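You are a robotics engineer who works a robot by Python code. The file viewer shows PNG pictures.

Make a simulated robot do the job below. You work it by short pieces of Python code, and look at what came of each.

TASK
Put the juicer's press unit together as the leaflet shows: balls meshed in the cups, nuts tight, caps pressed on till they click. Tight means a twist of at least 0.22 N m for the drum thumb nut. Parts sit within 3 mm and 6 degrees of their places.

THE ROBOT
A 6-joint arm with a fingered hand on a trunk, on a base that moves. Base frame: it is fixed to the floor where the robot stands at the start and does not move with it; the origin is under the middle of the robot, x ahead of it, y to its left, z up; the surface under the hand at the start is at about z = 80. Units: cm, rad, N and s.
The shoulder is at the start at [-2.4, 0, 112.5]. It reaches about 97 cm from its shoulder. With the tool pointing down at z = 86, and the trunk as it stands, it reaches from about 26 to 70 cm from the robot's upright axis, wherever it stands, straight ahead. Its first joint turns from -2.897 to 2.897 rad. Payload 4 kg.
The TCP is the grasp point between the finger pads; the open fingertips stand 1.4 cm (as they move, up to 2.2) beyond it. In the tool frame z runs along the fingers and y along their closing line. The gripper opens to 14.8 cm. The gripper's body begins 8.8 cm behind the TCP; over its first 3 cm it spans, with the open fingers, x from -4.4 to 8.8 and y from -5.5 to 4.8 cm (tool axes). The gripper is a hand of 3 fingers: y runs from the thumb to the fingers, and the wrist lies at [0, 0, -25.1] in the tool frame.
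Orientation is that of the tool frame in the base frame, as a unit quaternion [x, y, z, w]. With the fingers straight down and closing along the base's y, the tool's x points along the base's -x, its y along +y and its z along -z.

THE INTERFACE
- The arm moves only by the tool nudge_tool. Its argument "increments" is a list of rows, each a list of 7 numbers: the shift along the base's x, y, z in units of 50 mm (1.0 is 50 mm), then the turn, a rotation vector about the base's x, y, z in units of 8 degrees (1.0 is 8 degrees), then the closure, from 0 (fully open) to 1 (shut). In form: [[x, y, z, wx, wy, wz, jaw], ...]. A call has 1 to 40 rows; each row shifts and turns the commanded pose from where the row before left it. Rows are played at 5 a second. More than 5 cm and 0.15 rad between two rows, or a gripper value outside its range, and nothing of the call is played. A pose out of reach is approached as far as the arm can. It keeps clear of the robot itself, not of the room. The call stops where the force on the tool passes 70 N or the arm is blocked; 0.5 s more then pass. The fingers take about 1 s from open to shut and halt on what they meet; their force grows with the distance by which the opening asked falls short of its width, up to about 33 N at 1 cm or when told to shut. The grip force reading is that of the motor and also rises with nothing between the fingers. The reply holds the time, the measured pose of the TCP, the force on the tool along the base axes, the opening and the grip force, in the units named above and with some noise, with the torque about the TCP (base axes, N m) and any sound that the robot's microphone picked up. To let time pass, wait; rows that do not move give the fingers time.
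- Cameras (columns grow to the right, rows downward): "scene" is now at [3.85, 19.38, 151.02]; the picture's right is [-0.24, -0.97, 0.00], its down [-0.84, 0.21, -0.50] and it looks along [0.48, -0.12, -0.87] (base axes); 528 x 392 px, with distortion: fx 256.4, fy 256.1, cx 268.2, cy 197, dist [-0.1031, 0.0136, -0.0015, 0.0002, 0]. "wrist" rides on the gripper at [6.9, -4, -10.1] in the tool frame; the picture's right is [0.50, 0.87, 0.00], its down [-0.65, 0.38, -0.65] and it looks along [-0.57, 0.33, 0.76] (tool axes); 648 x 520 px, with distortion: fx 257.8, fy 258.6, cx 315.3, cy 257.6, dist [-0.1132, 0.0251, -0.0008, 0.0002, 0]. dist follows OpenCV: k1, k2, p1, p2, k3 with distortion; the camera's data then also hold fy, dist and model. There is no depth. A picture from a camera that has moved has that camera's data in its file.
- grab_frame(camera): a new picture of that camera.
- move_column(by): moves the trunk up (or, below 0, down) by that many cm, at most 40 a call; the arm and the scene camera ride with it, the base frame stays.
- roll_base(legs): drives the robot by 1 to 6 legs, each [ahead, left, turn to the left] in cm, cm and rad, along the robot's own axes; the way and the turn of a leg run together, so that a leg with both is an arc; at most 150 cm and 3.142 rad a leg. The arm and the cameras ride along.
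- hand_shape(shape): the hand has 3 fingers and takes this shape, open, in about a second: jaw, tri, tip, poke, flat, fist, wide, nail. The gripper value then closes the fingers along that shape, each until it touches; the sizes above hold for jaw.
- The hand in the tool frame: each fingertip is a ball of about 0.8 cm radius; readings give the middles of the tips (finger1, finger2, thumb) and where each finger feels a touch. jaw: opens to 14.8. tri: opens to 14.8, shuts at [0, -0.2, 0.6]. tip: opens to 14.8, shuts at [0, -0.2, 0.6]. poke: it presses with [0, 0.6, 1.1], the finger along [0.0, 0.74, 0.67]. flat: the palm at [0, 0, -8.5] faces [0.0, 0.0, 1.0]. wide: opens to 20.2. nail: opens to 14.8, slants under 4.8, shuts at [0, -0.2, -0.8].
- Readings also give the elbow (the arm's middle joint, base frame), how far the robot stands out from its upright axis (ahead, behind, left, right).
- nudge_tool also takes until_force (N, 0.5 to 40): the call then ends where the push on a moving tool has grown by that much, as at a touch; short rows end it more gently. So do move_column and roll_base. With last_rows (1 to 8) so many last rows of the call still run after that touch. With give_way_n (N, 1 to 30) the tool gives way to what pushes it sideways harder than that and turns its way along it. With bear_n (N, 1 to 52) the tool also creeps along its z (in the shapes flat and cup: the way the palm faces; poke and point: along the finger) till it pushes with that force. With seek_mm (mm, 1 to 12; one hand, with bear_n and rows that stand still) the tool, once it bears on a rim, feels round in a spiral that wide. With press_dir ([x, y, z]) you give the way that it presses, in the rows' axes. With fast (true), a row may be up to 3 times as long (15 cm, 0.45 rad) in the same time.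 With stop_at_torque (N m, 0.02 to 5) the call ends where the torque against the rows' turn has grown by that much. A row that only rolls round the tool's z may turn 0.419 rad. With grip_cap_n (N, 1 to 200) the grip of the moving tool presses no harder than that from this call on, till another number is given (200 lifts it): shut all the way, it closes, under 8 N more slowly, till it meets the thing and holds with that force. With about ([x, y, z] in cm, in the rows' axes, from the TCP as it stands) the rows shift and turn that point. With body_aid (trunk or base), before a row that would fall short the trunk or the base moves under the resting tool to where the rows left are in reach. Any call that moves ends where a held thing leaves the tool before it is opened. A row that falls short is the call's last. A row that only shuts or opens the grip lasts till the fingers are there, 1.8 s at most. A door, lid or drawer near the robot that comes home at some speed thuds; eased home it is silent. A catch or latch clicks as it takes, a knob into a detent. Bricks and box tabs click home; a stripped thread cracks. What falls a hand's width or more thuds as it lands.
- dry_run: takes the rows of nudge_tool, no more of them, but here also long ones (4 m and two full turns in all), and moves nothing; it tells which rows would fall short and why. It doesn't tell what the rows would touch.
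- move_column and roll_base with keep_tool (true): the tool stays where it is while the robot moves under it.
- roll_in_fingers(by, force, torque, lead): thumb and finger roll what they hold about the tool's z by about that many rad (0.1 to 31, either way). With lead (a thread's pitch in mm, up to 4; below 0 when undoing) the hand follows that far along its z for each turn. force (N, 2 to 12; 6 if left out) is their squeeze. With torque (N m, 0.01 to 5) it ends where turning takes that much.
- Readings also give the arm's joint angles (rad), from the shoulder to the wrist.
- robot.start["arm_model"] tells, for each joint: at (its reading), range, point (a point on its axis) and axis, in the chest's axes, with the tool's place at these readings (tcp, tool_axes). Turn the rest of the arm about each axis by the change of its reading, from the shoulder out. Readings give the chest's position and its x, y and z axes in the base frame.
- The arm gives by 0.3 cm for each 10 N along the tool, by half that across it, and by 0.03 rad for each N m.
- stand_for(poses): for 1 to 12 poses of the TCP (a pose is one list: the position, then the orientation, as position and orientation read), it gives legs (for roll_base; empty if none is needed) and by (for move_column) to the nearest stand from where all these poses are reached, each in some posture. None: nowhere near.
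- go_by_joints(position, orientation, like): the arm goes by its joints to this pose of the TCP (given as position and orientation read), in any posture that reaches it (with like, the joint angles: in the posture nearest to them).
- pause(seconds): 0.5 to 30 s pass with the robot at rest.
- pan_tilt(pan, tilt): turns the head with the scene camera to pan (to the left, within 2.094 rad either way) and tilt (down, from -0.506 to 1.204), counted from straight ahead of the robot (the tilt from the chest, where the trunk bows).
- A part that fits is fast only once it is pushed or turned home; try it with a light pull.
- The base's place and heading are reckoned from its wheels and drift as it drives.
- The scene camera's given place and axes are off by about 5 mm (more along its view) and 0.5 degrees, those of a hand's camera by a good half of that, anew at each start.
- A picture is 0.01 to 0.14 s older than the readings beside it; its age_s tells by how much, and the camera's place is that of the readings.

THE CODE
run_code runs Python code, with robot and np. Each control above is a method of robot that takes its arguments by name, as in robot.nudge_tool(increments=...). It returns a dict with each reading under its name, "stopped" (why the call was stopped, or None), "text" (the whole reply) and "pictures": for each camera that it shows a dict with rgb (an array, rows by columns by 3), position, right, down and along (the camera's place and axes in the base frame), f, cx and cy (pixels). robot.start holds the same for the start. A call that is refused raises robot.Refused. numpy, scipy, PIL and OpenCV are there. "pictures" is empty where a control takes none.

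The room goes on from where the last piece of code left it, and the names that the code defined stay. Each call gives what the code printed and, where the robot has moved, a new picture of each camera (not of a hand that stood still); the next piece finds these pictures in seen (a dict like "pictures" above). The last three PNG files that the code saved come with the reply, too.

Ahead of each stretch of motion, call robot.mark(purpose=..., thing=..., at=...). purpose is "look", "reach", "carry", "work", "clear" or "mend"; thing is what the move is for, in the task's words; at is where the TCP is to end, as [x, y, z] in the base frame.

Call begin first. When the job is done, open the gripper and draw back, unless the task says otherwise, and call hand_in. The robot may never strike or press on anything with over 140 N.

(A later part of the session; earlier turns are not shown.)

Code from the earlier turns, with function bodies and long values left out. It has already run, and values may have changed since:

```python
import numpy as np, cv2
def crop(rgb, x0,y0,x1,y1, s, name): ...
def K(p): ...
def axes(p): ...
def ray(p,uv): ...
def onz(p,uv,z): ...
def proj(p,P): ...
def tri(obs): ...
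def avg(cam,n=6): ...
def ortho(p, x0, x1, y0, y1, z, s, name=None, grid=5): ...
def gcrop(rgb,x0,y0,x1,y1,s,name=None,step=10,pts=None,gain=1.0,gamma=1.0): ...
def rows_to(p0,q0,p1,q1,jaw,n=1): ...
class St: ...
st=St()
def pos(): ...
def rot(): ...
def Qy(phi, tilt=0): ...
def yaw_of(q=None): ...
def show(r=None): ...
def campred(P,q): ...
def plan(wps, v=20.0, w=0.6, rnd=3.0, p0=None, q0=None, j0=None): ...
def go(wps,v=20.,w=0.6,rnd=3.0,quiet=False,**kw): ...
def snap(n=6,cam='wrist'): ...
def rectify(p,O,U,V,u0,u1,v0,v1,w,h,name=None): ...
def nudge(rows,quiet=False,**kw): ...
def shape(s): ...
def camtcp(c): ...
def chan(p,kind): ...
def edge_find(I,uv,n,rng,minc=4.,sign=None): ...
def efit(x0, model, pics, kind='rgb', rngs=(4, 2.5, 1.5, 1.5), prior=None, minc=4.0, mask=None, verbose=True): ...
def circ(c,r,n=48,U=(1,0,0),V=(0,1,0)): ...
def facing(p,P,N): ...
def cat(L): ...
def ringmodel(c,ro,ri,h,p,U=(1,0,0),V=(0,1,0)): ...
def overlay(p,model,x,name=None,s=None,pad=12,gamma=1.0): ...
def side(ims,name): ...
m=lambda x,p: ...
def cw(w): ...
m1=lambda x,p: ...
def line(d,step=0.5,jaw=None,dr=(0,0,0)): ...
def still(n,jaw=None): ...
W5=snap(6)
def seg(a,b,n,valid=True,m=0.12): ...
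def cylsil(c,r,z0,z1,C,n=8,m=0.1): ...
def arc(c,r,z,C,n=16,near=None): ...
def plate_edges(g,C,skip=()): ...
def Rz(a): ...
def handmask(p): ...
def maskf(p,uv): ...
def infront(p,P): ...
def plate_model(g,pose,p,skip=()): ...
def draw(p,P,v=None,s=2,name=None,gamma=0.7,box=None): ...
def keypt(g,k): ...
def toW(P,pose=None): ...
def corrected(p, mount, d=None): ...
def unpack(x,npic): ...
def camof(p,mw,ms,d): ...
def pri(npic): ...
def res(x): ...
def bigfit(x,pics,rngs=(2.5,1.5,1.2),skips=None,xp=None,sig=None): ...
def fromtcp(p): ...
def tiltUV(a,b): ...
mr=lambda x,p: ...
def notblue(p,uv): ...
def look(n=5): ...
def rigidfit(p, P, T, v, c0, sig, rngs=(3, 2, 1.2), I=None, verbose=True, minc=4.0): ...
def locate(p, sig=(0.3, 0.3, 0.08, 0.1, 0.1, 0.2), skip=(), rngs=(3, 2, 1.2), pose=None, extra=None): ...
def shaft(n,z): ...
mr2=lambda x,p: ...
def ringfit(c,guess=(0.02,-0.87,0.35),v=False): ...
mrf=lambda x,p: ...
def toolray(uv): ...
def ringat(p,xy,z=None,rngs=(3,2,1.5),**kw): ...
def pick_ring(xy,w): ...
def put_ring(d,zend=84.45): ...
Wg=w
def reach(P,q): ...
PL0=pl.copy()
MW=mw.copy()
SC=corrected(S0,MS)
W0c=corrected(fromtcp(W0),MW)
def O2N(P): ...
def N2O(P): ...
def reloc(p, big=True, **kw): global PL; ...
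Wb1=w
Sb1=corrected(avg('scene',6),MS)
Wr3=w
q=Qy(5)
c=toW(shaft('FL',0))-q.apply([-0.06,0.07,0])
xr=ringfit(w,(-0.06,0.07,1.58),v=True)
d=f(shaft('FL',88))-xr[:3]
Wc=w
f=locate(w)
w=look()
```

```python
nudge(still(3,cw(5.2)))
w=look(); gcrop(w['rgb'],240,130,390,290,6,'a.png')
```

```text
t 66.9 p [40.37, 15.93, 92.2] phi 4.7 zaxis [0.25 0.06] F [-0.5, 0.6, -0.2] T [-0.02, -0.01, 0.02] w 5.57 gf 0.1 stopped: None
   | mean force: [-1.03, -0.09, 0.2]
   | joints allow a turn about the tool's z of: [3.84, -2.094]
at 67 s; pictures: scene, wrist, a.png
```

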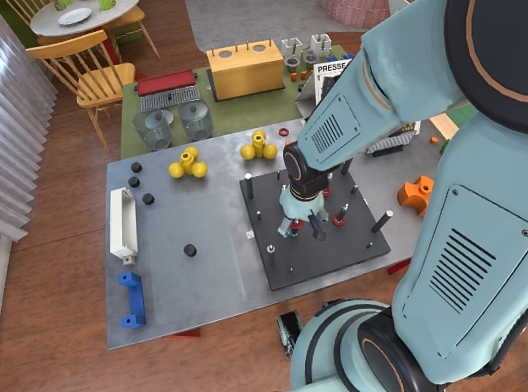

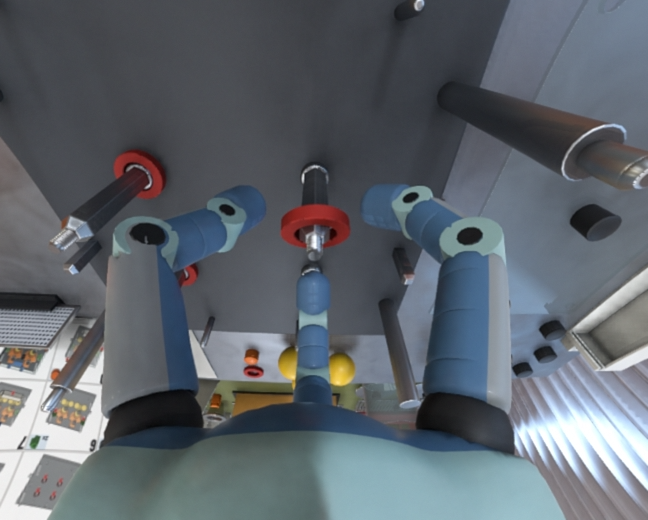

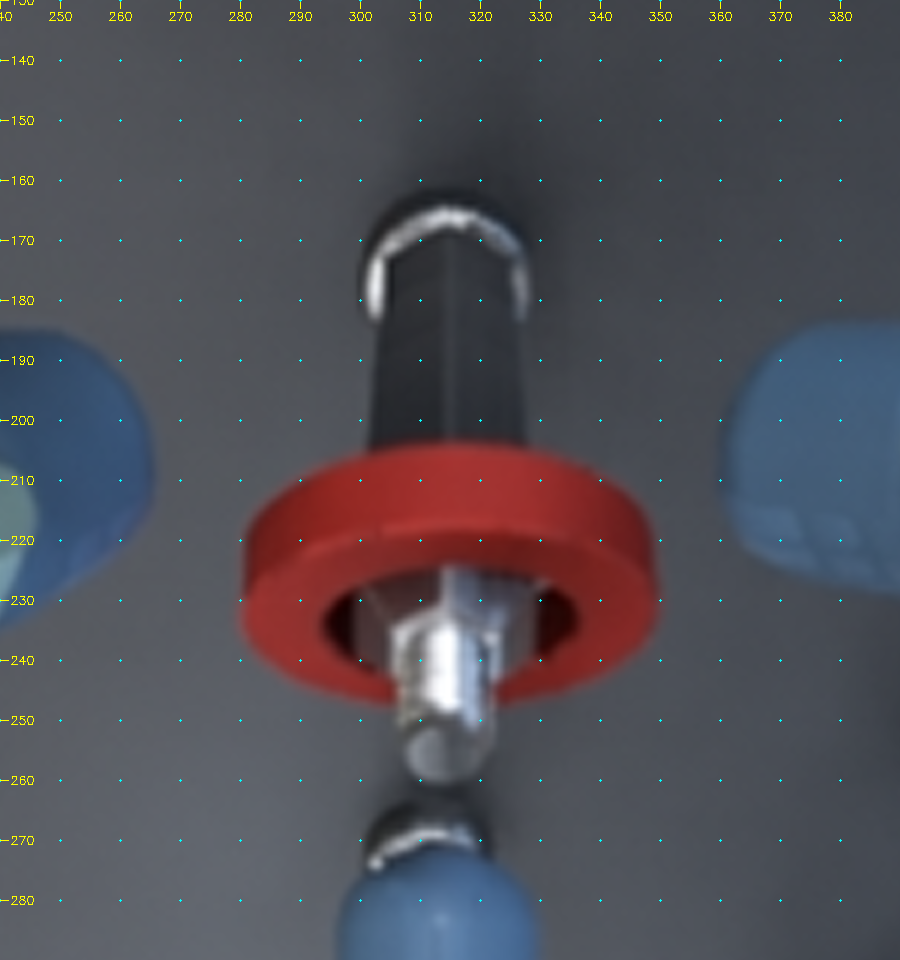

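```python
f=locate(w); s_=f(shaft('FL',90.8))
mr=lambda x,p: ringmodel(x[:3],1.85,1.1,0.6,p,*tiltUV(x[3],x[4]))
def mr3(x,p):
    U,V=tiltUV(x[3],x[4]); Z=np.cross(U,V); c=np.array(x[:3])
    P,T,N=circ(c+0.6*Z,1.85,48,U,V); L=[(P,T,np.ones(48,bool))]
    P,T,N=circ(c,1.85,48,U,V); L.append((P,T,facing(p,P,N)>0))
    P,T,N=circ(c+0.6*Z,1.1,36,U,V); L.append((P,T,np.ones(36,bool)))
    return cat(L)
xr=efit([s_[0]-0.1,s_[1],90.4,0,24],mr3,[w],'rgb',rngs=(5,3,2,1.5)); overlay(w,mr3,xr,'a.png'); print(s_,w['tcp'],st.r['fingertips'])
```

```text
rigid [ 0.1   0.09  0.09  0.03 -0.06 -0.05] sd [0.01 0.01 0.01 0.04 0.04 0.03] n 253 med 0.22 inl 0.89
fit [40.107, 15.961, 90.48, -4.015, 27.42] n 97 med|r| 0.33 inl 0.75
[40.36 15.96 90.89] [40.37 15.93 92.2 ] [[3.05, 1.73, 0.45], [-3.09, 1.65, 0.39], [-0.05, -3.52, 0.63]]
at 67 s; pictures: a.png
```

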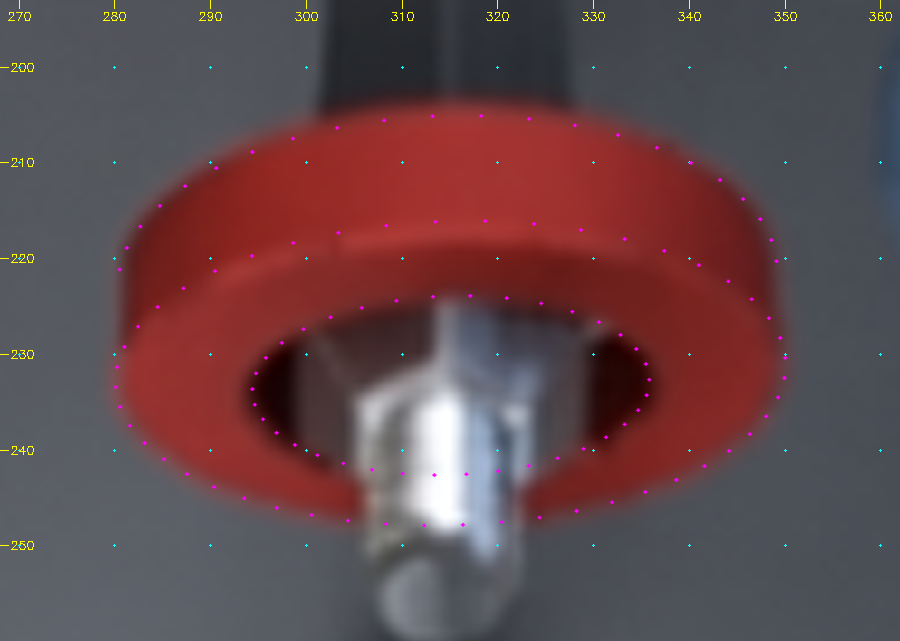

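```python
q=Qy(65); c=s_-q.apply([0,-0.1,0])
robot.mark(purpose='mend',thing='red ring 3',at=[c[0],c[1],91.5])
go([([c[0],c[1],93.9],Qy(20)),([c[0],c[1],94.0],q,cw(2.5))],v=10,w=0.8,rnd=0.5); print(st.r['fingertips'])
w=look(); gcrop(w['rgb'],240,130,390,290,6,'a.png')
```

```text
t 69.4 p [40.09, 15.82, 93.86] phi 65.2 zaxis [ 0.07 -0.22] F [0.1, 0.9, 1.0] T [0.03, 0.02, -0.03] w 2.73 gf 0.1 stopped: None
   | joints allow a turn about the tool's z of: [4.887, -1.047]
[[1.55, 0.88, 0.37], [-1.71, 0.92, 0.54], [-0.04, -1.96, 0.5]]
at 69 s; pictures: scene, wrist, a.png
```

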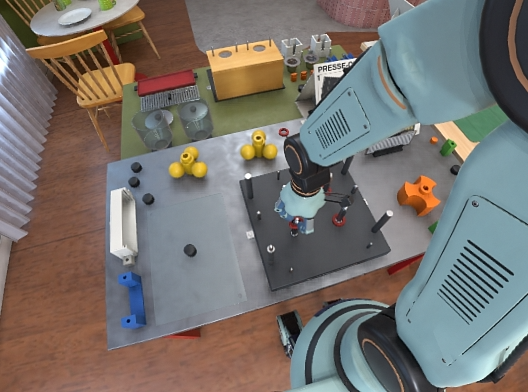

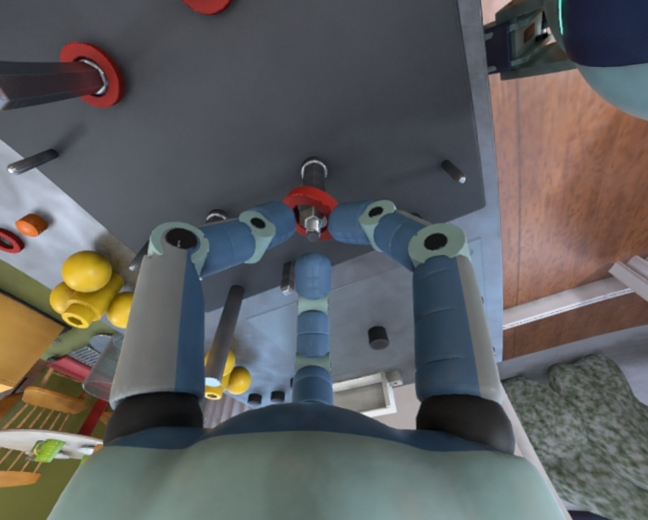

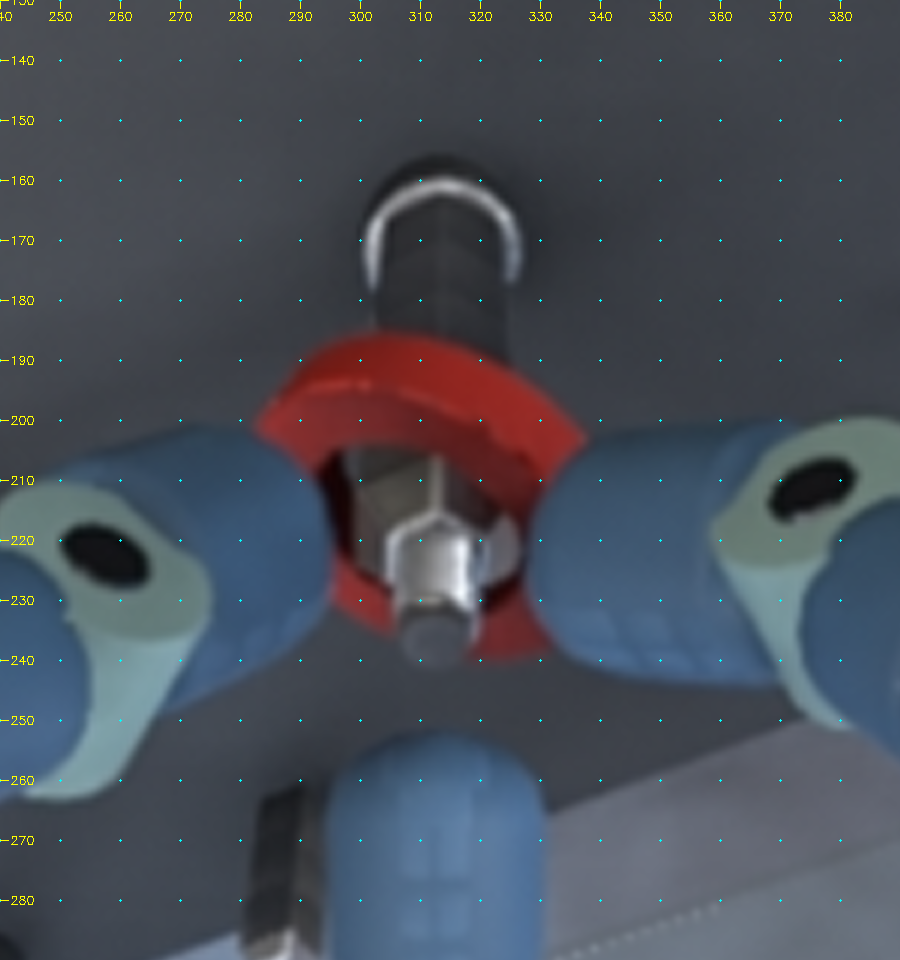

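```python
f=locate(w); print(f(shaft('FL',91))-w['tcp'])
nudge(line([0,0,-2.2],0.3),until_force=5)
w=look(); gcrop(w['rgb'],240,130,390,290,6,'a.png')
```

```text
rigid [-0.01  0.08  0.03 -0.03  0.07  0.07] sd [0.02 0.02 0.02 0.07 0.06 0.05] n 144 med 0.16 inl 0.88
[ 0.16  0.12 -2.83]
t 71.4 p [40.12, 16.03, 91.54] phi 65.2 zaxis [-0.04 -0.25] F [0.5, 0.0, 1.3] T [-0.01, 0.01, 0.01] w 2.92 gf 0.0 stopped: None
   | touch: [[1.42, 0.75, 0.9], -, -]
   | joints allow a turn about the tool's z of: [4.887, -1.047]
at 71 s; pictures: scene, wrist, a.png
```

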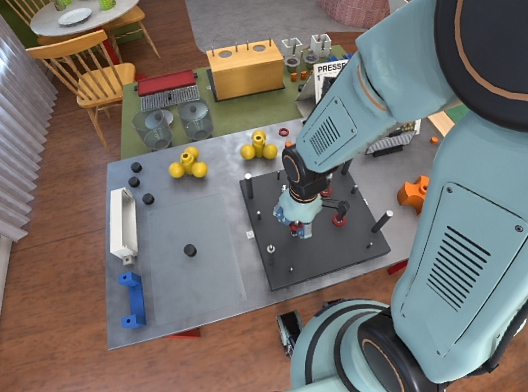

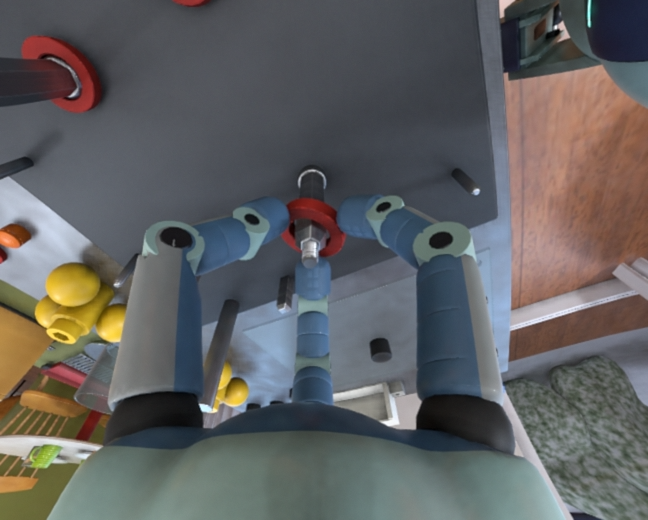

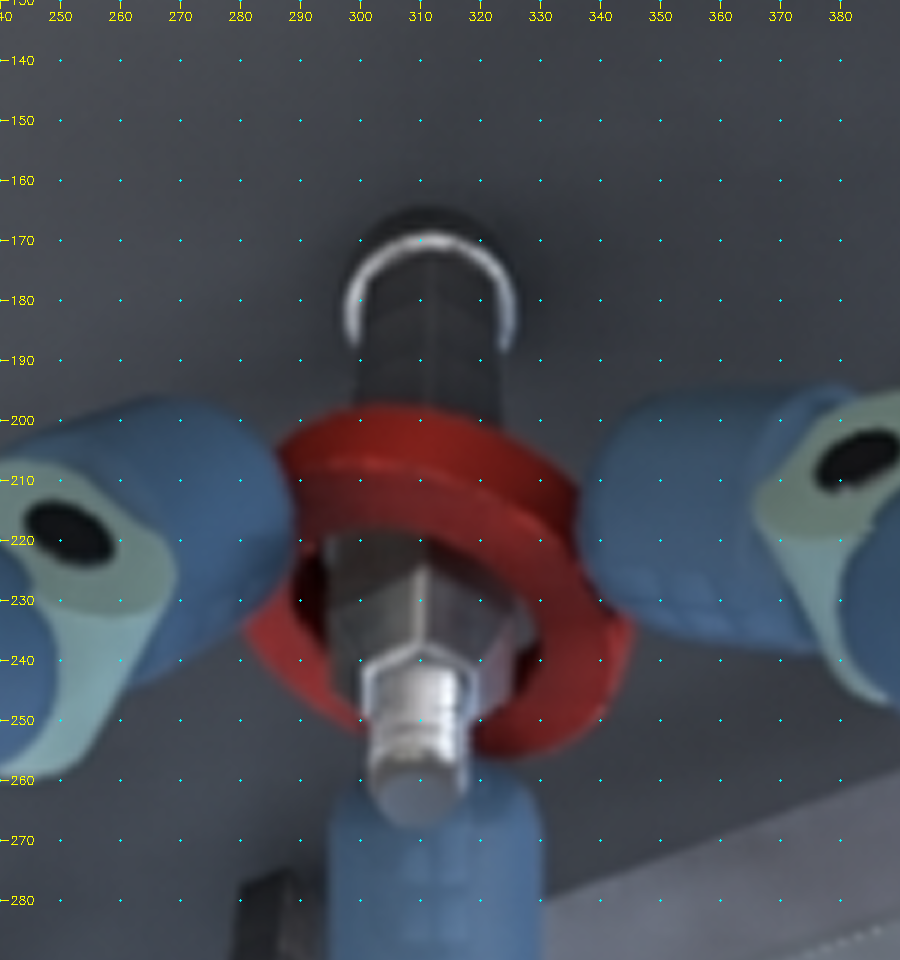

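```python
print(st.r['fingertips'])
nudge(line([0,0,85.3-pos()[2]],0.5,jaw=cw(2.3)),until_force=6)
w=look(); gcrop(w['rgb'],240,160,390,320,6,'a.png')
```

```text
[[2.02, 1.18, 0.62], [-1.91, 1.1, 0.64], [-0.06, -2.32, 0.56]]
t 74.5 p [40.31, 15.98, 86.35] phi 65.3 zaxis [ 0.03 -0.11] F [-0.9, -0.3, -0.1] T [-0.01, -0.01, -0.01] w 2.83 gf 3.7 stopped: stopped in row 13: the force on the tool changed by as much as was asked; the commanded pose now lies on the row's line, as far along as the tool got
   | touch: [[1.57, 0.78, 0.81], [-1.35, 0.97, 1.29], [-0.08, -2.02, 1.29]]
   | joints allow a turn about the tool's z of: [4.887, -1.047]
   | stopped in row 13: the force on the tool changed by as much as was asked; the commanded pose now lies on the row's line, as far along as the tool got
at 74 s; pictures: scene, wrist, a.png
```

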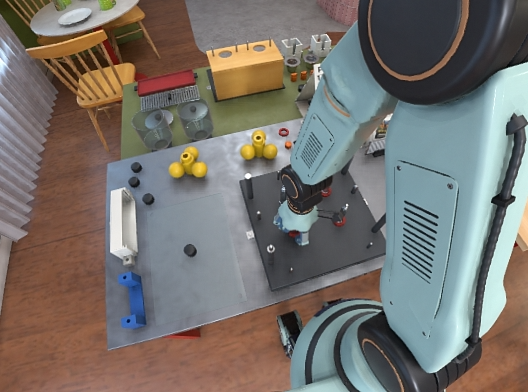

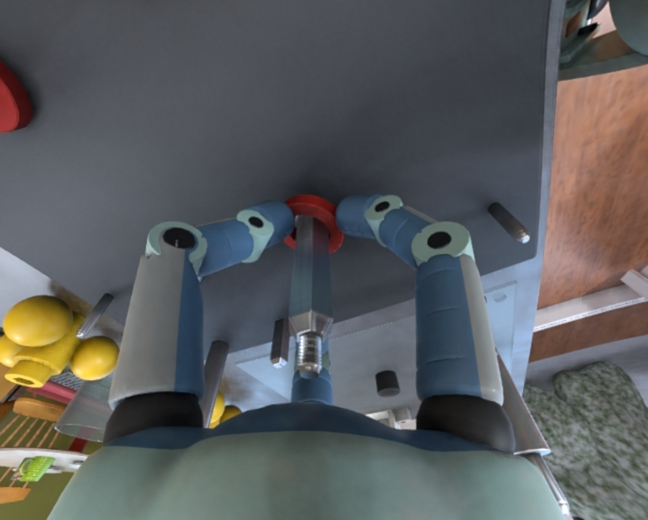

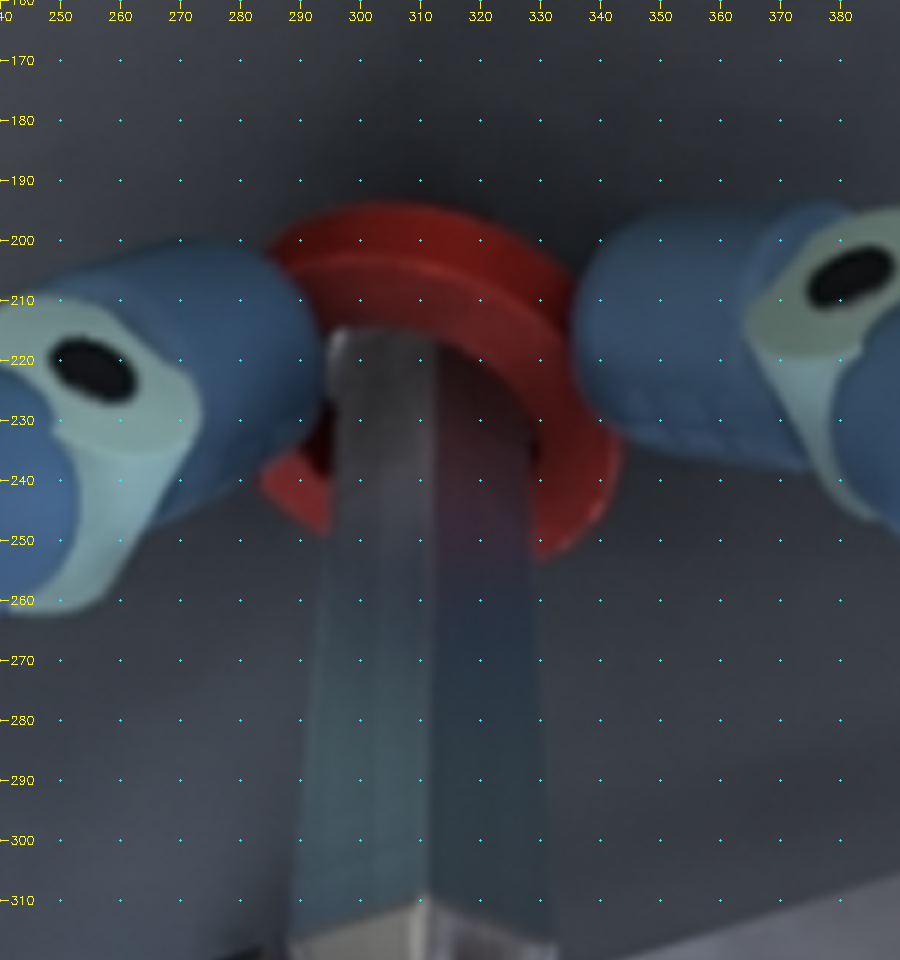

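```python
nudge(still(3,cw(5.0)))
w=look(); gcrop(w['rgb'],240,160,390,320,6,'a.png')
```

```text
t 76.0 p [40.19, 16.0, 86.31] phi 65.0 zaxis [-0.11 -0.03] F [0.2, 0.2, -0.1] T [0.02, 0.0, 0.01] w 5.23 gf 0.1 stopped: None
   | mean force: [-0.21, -0.13, 0.13]
   | joints allow a turn about the tool's z of: [4.887, -1.047]
at 76 s; pictures: scene, wrist, a.png
```

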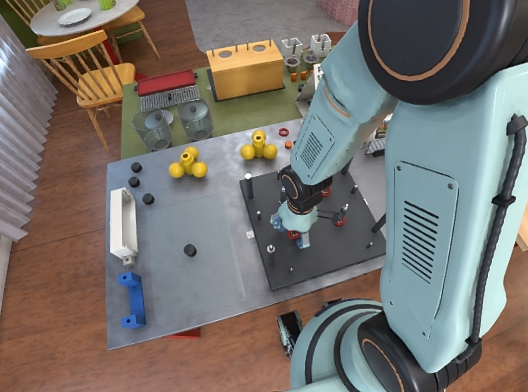

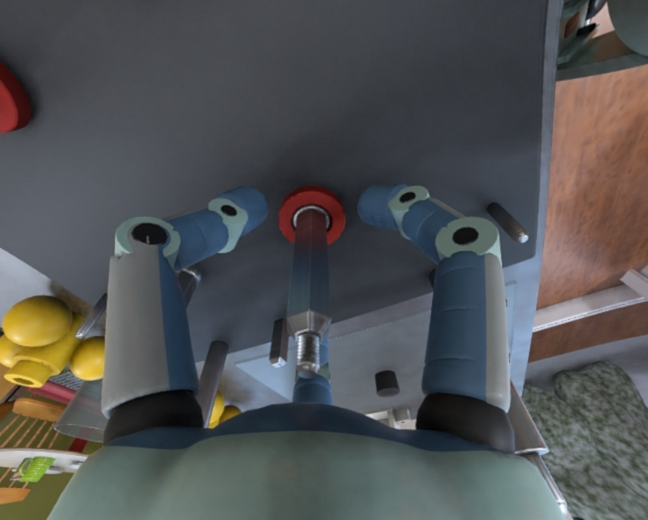

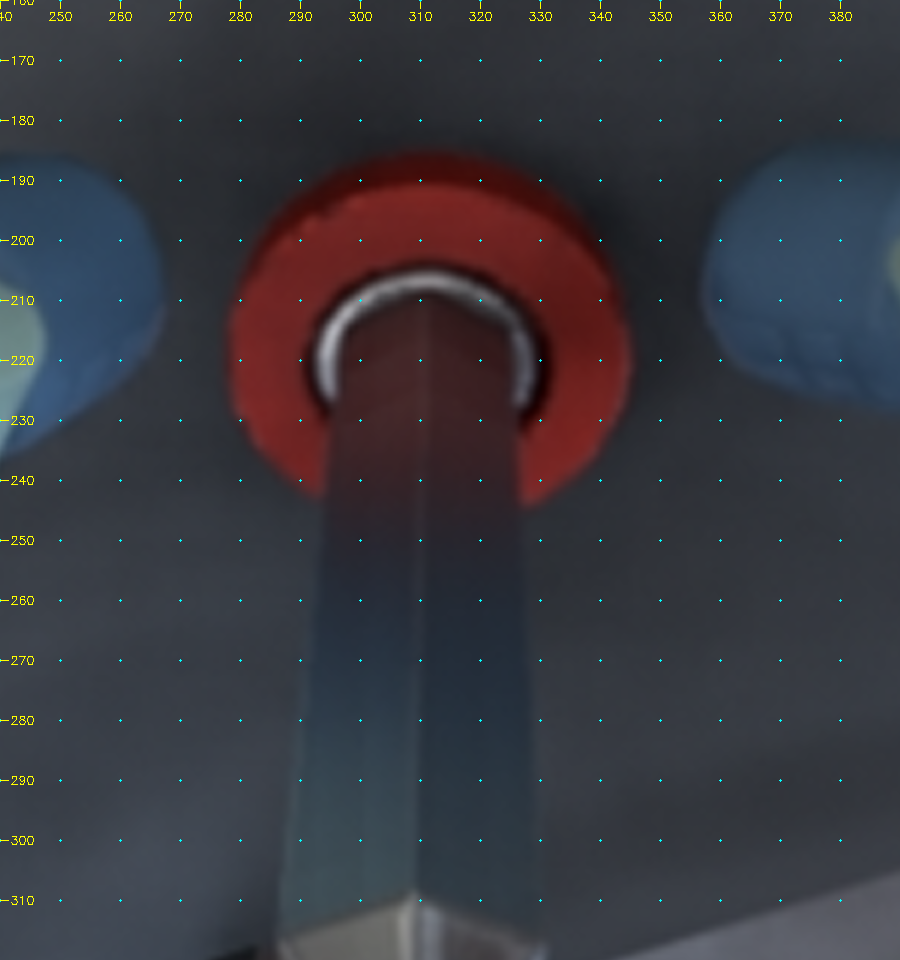

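```python
r4=O2N([80.72,7.33,80])[:2]; print(r4, ringat(Wr3,r4,mask=notblue,rngs=(5,3,2)))
q=Qy(0); c=np.r_[r4,0]-q.apply([0,-0.2,0])
robot.mark(purpose='clear',thing='red ring 3',at=[40.2,16,98])
p0=pos()
wps=[(p0+[0,0,11],None),([50,13,99],Qy(40)),([c[0]-3,c[1],96],q),([c[0],c[1],90],q),([c[0],c[1],84],q,cw(5.2))]
rows=plan(wps,v=22,rnd=2.0); print(len(rows),robot.dry_run(increments=rows)['text'])
```

```text
numpy/_core/fromnumeric.py:3860: RuntimeWarning: Mean of empty slice.
  return _methods._mean(a, axis=axis, dtype=dtype,
numpy/_core/_methods.py:144: RuntimeWarning: invalid value encountered in scalar divide
  ret = ret.dtype.type(ret / rcount)
fit [81.595, 7.166] n 0 med|r| nan inl nan
[80.73  7.41] [81.6   7.17]
19 every row is in reach
fingertips at the last pose, as now bent (base frame): [[79.1, 10.5, 83.5], [84.3, 7.5, 83.5], [79.2, 4.6, 83.5]]
at 76 s; pictures: scene, wrist
```

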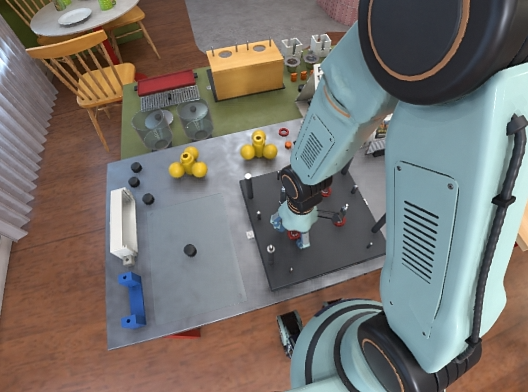

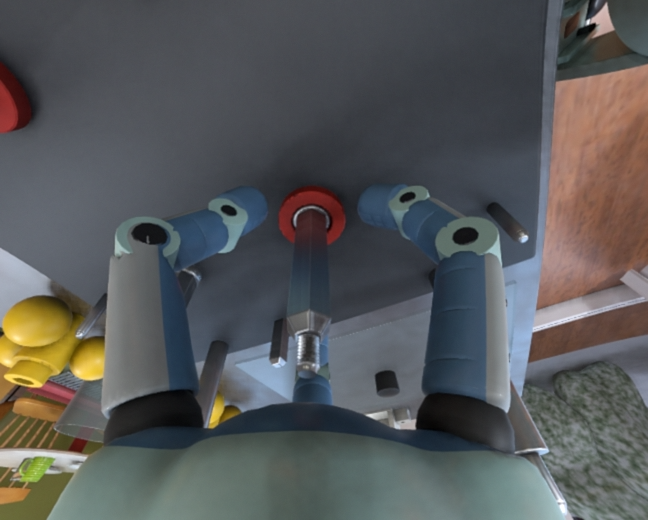

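```python
def sph(c,r,p,n=32):
    C=np.asarray(p['position']); d=C-c; D=np.linalg.norm(d); d=d/D
    U=np.cross(d,[0.01,0.02,1]); U/=np.linalg.norm(U); V=np.cross(d,U)
    P,T,N=circ(c+d*r*r/D,r*np.sqrt(1-r*r/D/D),n,U,V); return P,T
def hidden_by_sph(P,p,c,r):
    d=np.asarray(p['position'])-P; d/=np.linalg.norm(d,axis=1,keepdims=True); t=((c-P)*d).sum(1)
    return np.linalg.norm(P+t[:,None]*d-c,axis=1)<r+0.12
def overlap_cyl(P,p,c,r,z0,z1):
    v=np.zeros(len(P),bool)
    for z in np.linspace(z0,z1,12): v|=hidden_by_sph(P,p,np.array([c[0],c[1],z]),r)
    return v
def hexedges(c,Rr,a,z,n=3):
    A=np.radians(a)+np.arange(7)*np.pi/3; V=np.c_[c[0]+Rr*np.cos(A),c[1]+Rr*np.sin(A),np.full(7,z)]
    return [seg(V[k],V[k+1],n,True,0.25) for k in range(6)]
def ballmodel(x,p,z0=80.,top=True):
    cx,cy,a,Rb,zb,rb,rt,zt=x[:8]; c=np.array([cx,cy]); L=[]
    B=[np.array([cx+Rb*np.cos(np.radians(a+120*k)),cy+Rb*np.sin(np.radians(a+120*k)),z0+zb]) for k in range(3)]
    for k in range(3):
        P,T=sph(B[k],rb,p); v=~overlap_cyl(P,p,c,2.1,z0+1,z0+zt-1)
        for j in range(3):
            if j!=k: v&=~hidden_by_sph(P,p,B[j],rb)
        L.append((P,T,v))
    P,T,N=circ([cx,cy,z0+zt],rt,24); L.append((P,T,np.full(24,top)))
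    P,T,v=cat(L); return P,T,v&infront(p,P)
def yel(a): return (a[...,0]+a[...,1])/2-a[...,2]
def hm(p,uv):
    if p['rgb'].shape[0]!=520: return np.ones(len(uv),bool)
    q=dict(p); q.pop('mask',None); q['rgb']=np.zeros_like(p['rgb']); return maskf(q,uv)
print(tri([(Wb1,(401.5,311.5)),(Sb1,(259,134.5))]),tri([(Wb1,(605,261.5)),(Sb1,(187,155.5))]))
print(tri([(Wb1,(368.5,275)),(Sb1,(269.5,151))]),tri([(Wb1,(426,272)),(Sb1,(247.5,152.5))]),tri([(Wb1,(561,226)),(Sb1,(199.5,170.5))]),tri([(Wb1,(618,224)),(Sb1,(176.5,170.5))]))
side([gcrop(Wb1['rgb'],340,240,460,335,6),gcrop(Wb1['rgb'],525,195,648,290,6)],'a.png')
gcrop(Sb1['rgb'],160,120,290,190,10,'b.png')
```

```text
(array([74.89, 18.25, 86.99]), [array([-1.73,  3.06]), array([-0.69,  1.18])]) (array([71.58, 42.12, 87.69]), [array([-0.05,  0.45]), array([-0.01,  0.16])])
(array([71.11, 15.34, 82.64]), [array([-0.02,  0.04]), array([-0.  ,  0.01])]) (array([71.94, 22.77, 83.19]), [array([ 0.19, -0.77]), array([ 0.07, -0.3 ])]) (array([68.81, 39.5 , 82.95]), [array([ 0.02, -2.2 ]), array([-0.04, -0.81])]) (array([70.5 , 46.97, 83.05]), [array([ 0.05, -1.35]), array([-0.03, -0.51])])
at 76 s; pictures: a.png, b.png
```

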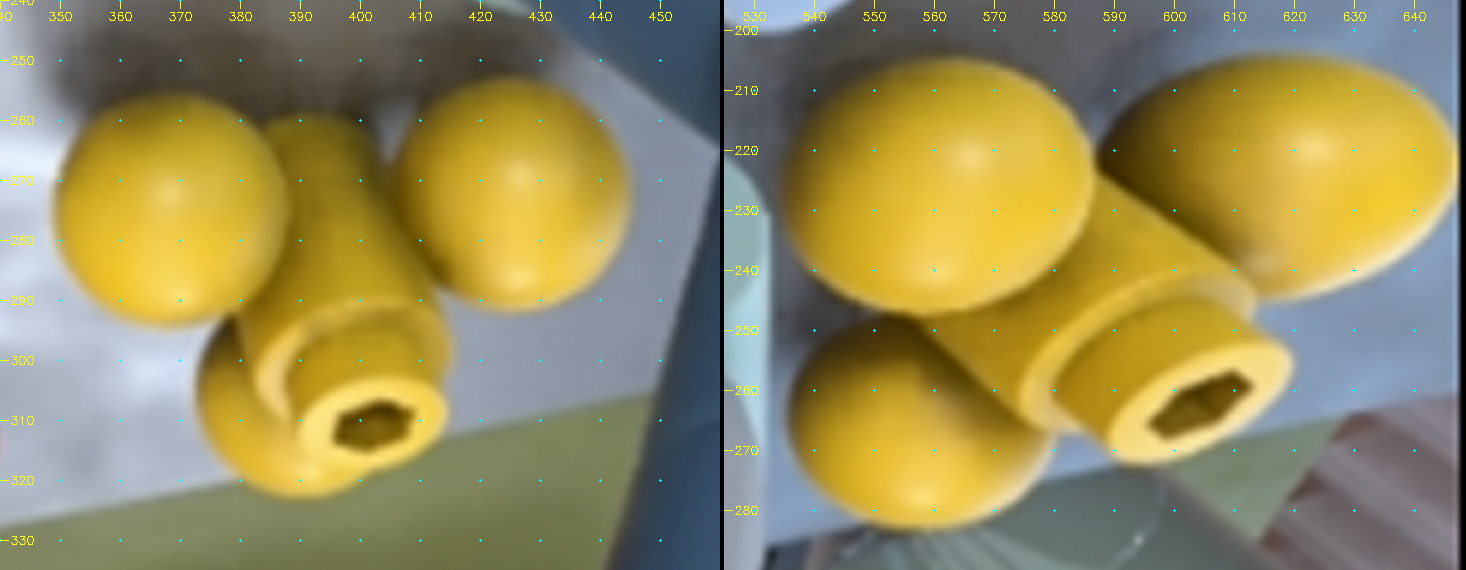

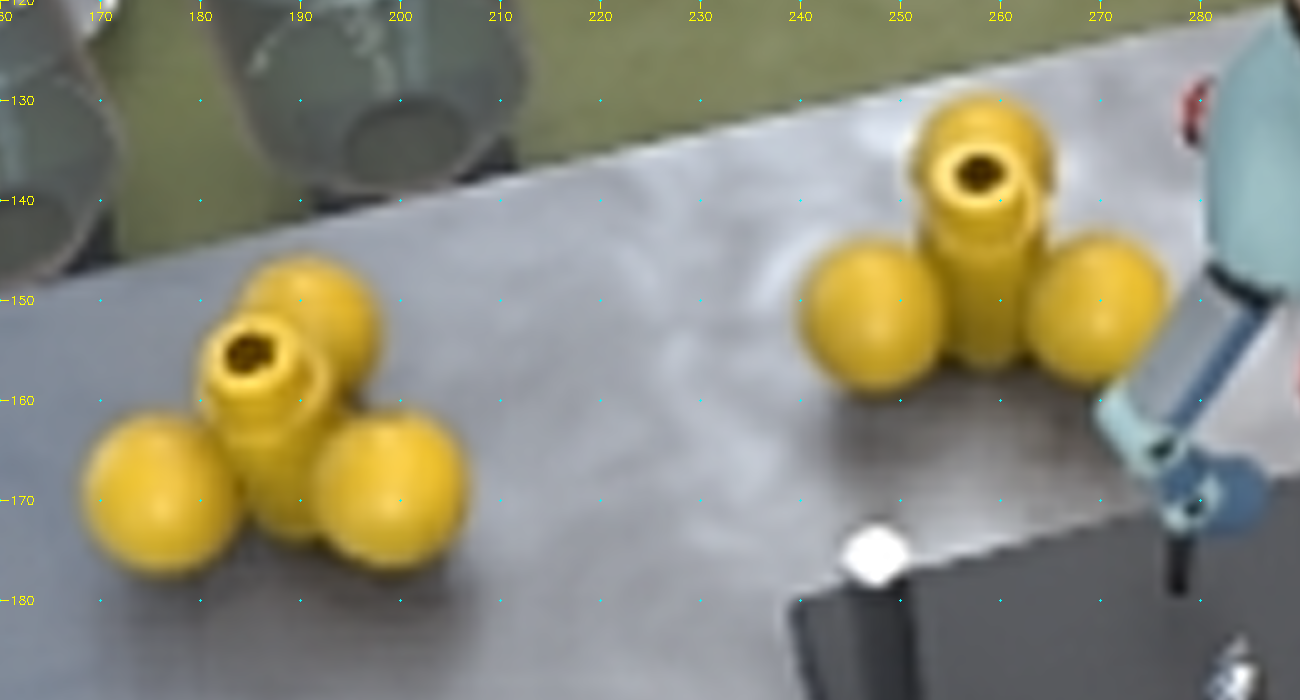

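```python
def toframe(p,f):
    # camera re-expressed so that the plate (seen as map f) sits at the present PL
    A=np.array([f([0,0,88.]),f([10,0,88.]),f([0,10,88.]),f([0,0,98.])]); B=toW([[0,0,88.],[10,0,88.],[0,10,88.],[0,0,98.]])
    M=np.linalg.solve(A[1:]-A[0],B[1:]-B[0]); c=dict(p)
    c['position']=(p['position']-A[0])@M+B[0]; c['right'],c['down'],c['along']=axes(p)@M; return c
def reg(p,pose=None,sig=(.4,.4,.1,.1,.1,.3),**kw): return toframe(p,locate(p,pose=pose,sig=sig,**kw))
Wb1r=reg(Wb1); Sb1r=reg(Sb1); SCr=reg(SC,PL0); W5r=reg(corrected(fromtcp(W5),MW),PL0); W0r=reg(W0c,PL0); Wgr=reg(corrected(fromtcp(Wg),MW),PL0); Wcr=reg(Wc)
Y1=efit([73.7,18.7,-6,4.4,3.0,2.4,1.55,7.6],ballmodel,[Wb1r,Sb1r,SCr,W5r,W0r],'rgb',rngs=(5,3,2,1.5),mask=hm)
Y2=efit([71.7,42.6,-13,4.4,3.0,2.4,1.55,7.6],ballmodel,[Wb1r,Sb1r,SCr,W0r,Wgr],'rgb',rngs=(5,3,2,1.5),mask=hm)
side([overlay(Wb1r,ballmodel,Y1,s=5),overlay(W5r,ballmodel,Y1,s=5),overlay(Wb1r,ballmodel,Y2,s=4)],'a.png')
Wr3r=reg(Wr3)
print('leaflet edge',onz(Wr3r,[(176,182),(237,351)],80), tri([(SCr,(271.5,48.1)),(W0r,(270.4,399))]))
```

```text
rigid [ 0.08  0.1  -0.11  0.05 -0.01  0.11] sd [0.01 0.01 0.01 0.05 0.06 0.03] n 204 med 0.21 inl 0.89
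rigid [ 0.05  0.05  0.03  0.01 -0.01  0.13] sd [0.03 0.02 0.06 0.08 0.08 0.07] n 476 med 0.17 inl 0.89
rigid [ 0.01  0.01  0.01 -0.03  0.02 -0.03] sd [0.04 0.02 0.05 0.08 0.09 0.08] n 546 med 0.19 inl 0.86
rigid [ 0.13  0.02 -0.04  0.02 -0.05  0.  ] sd [0.01 0.01 0.01 0.04 0.03 0.02] n 338 med 0.19 inl 0.85
rigid [ 0.1   0.09  0.02 -0.01 -0.01 -0.02] sd [0.06 0.05 0.06 0.07 0.08 0.05] n 417 med 0.22 inl 0.88
rigid [-0.02  0.01 -0.07 -0.05 -0.   -0.03] sd [0.01 0.01 0.01 0.05 0.05 0.03] n 326 med 0.18 inl 0.87
rigid [-0.   -0.01  0.05  0.07 -0.01 -0.  ] sd [0.01 0.01 0.01 0.04 0.04 0.03] n 270 med 0.20 inl 0.87
fit [74.029, 18.444, -12.166, 4.411, 2.718, 2.569, 0.81, 7.19] n 406 med|r| 0.16 inl 0.94
fit [72.355, 42.738, -13.214, 4.366, 2.757, 2.577, 0.821, 7.225] n 391 med|r| 0.15 inl 0.94
rigid [ 0.06  0.03 -0.06  0.02  0.03  0.11] sd [0.01 0.02 0.03 0.09 0.09 0.05] n 57 med 0.32 inl 0.70
leaflet edge [[66.45 -1.44 80.  ]
 [85.72 -0.55 80.  ]] (array([ 81.06,  -0.82, 106.16]), [array([ 0.09, -0.54]), array([ 0.35, -0.64])])
at 76 s; pictures: a.png
```

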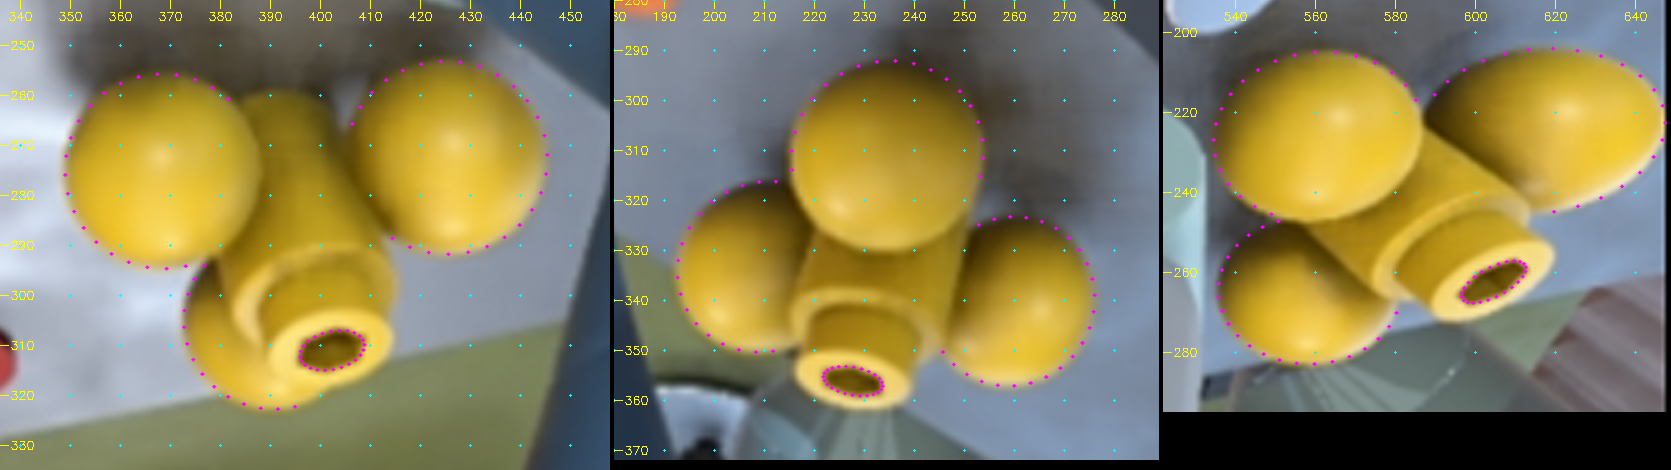

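```python
q=Qy(-5); c=np.r_[r4,0]-q.apply([0,-0.2,0])
robot.mark(purpose='reach',thing='red ring 4',at=[c[0],c[1],81.5])
p0=pos()
go([(p0+[0,0,11],None),([50,13,99],Qy(40)),([c[0]-4,c[1]+1,96],q),([c[0],c[1],90],q),([c[0],c[1],84],q,cw(5.2))],v=22,rnd=2.0)
w=look(); xy=ringat(w,r4,rngs=(8,4,2,1.5),mask=notblue); print(st.r['fingertips'], w['q'].inv().apply([xy[0],xy[1],80]-w['tcp']))
```

```text
t 80.2 p [80.69, 7.45, 83.94] phi -5.2 zaxis [-0.04  0.25] F [-0.2, -1.1, -0.4] T [-0.03, -0.05, 0.0] w 5.42 gf 0.1 stopped: None
   | joints allow a turn about the tool's z of: [4.014, -1.92]
fit [80.731, 7.487] n 84 med|r| 0.29 inl 0.80
[[3.01, 1.76, 0.54], [-3.04, 1.76, 0.57], [0.0, -3.52, 0.65]] [-0.02  0.04  3.94]
at 80 s; pictures: scene, wrist
```

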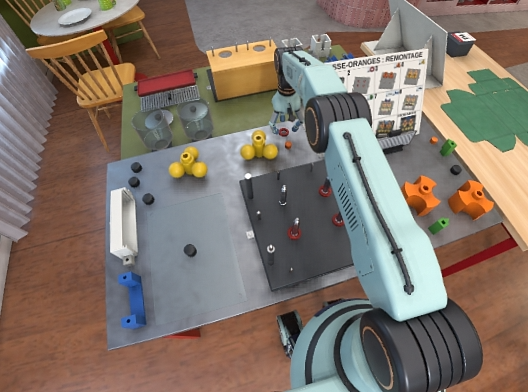

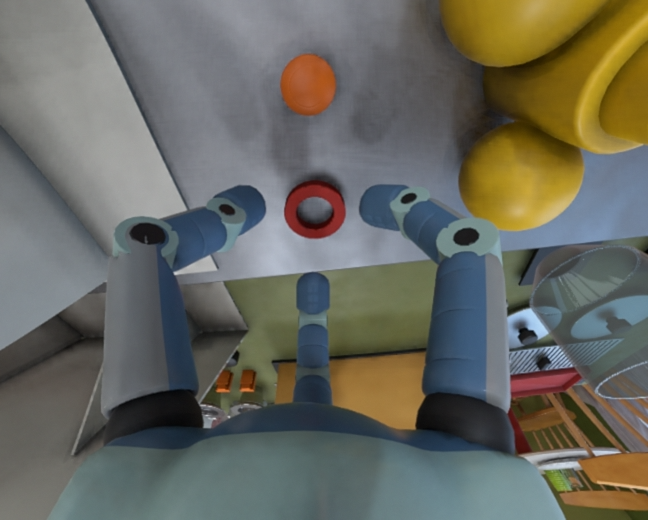

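```python
Wr4=w
d=np.r_[xy[:2],0]-w['q'].apply([0,0,0])-w['tcp']
nudge(line([d[0],d[1],-1.7],0.6)+line([0,0,-1.4],0.35),until_force=3.5,quiet=True)
nudge(still(5,1.0),grip_cap_n=9,bear_n=2); print(st.r['fingertips'])
q=Qy(40); c=toW(shaft('RL',0))
robot.mark(purpose='carry',thing='red ring 4',at=[c[0],c[1],84.9])
p0=pos()
nudge(line([0,0,1.6],0.8)+plan([([78,8.5,92],None),([57,14,98],q),([c[0],c[1],97],q),([c[0],c[1],94.7],q)],p0=p0+[0,0,1.6],v=18,rnd=2))
def ringmodel2(x,p): return ringmodel(x[:3],1.86,1.1,0.62,p,*tiltUV(x[3],x[4]))
def ringfit(c,guess,sz=0.03):
    c0=c['tcp']+c['q'].apply(guess); xr=efit(np.r_[c0,0,0],ringmodel2,[c],'red',rngs=(5,3,1.5,1.5),mask=notblue,prior=[1,1,sz,9,9])
    overlay(c,ringmodel2,xr,'b.png'); print('  ring in tool',c['q'].inv().apply(xr[:3]-c['tcp'])); return xr
w=look(); f=reloc(w,False); xr=ringfit(w,(0,0,1.48)); d=f(shaft('RL',90))-xr[:3]; print('shaft-ring',d)
```

```text
t 82.3 p [80.89, 7.76, 81.49] phi -5.2 zaxis [0.07 0.22] F [0.5, -0.9, 1.0] T [0.02, -0.01, 0.02] w 5.45 gf 0.0 stopped: stopped in row 7: the force on the tool changed by as much as was asked; the commanded pose now lies on the row's line, as far along as the tool got
   | touch: [-, [-3.1, 1.72, 1.5], -]
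   | joints allow a turn about the tool's z of: [4.014, -1.92]
   | stopped in row 7: the force on the tool changed by as much as was asked; the commanded pose now lies on the row's line, as far along as the tool got
t 84.9 p [80.87, 7.77, 81.48] phi -5.2 zaxis [-0.04  0.25] F [0.5, 0.4, 2.9] T [0.03, 0.01, 0.02] w 3.35 gf 9.1 stopped: None
   | mean force: [0.27, 0.27, 2.48]
   | touch: [[1.58, 0.89, 0.69], [-1.53, 0.85, 0.71], [0.0, -1.87, 0.71]]
   | joints allow a turn about the tool's z of: [4.014, -1.92]
[[2.01, 1.19, 0.63], [-2.01, 1.26, 0.59], [0.03, -2.45, 0.5]]
t 88.7 p [50.53, 16.06, 94.62] phi 40.3 zaxis [ 0.24 -0.09] F [0.4, 0.5, -0.1] T [-0.01, 0.02, -0.03] w 3.29 gf 5.0 stopped: None
   | touch: [[1.59, 0.82, 0.88], [-1.58, 0.85, 0.95], [-0.05, -1.89, 0.7]]
   | joints allow a turn about the tool's z of: [4.538, -1.396]
rigid [ 0.09  0.02 -0.15 -0.03  0.07  0.13] sd [0.01 0.01 0.01 0.05 0.05 0.02] n 197 med 0.19 inl 0.93
PL [45.79  9.34  3.02] dz -0.14
fit [50.523, 15.883, 92.983, -0.678, -0.878] n 61 med|r| 0.13 inl 0.98
  ring in tool [ 0.04 -0.17  1.64]
shaft-ring [-0.    0.51 -3.13]
at 89 s; pictures: scene, wrist, b.png
```

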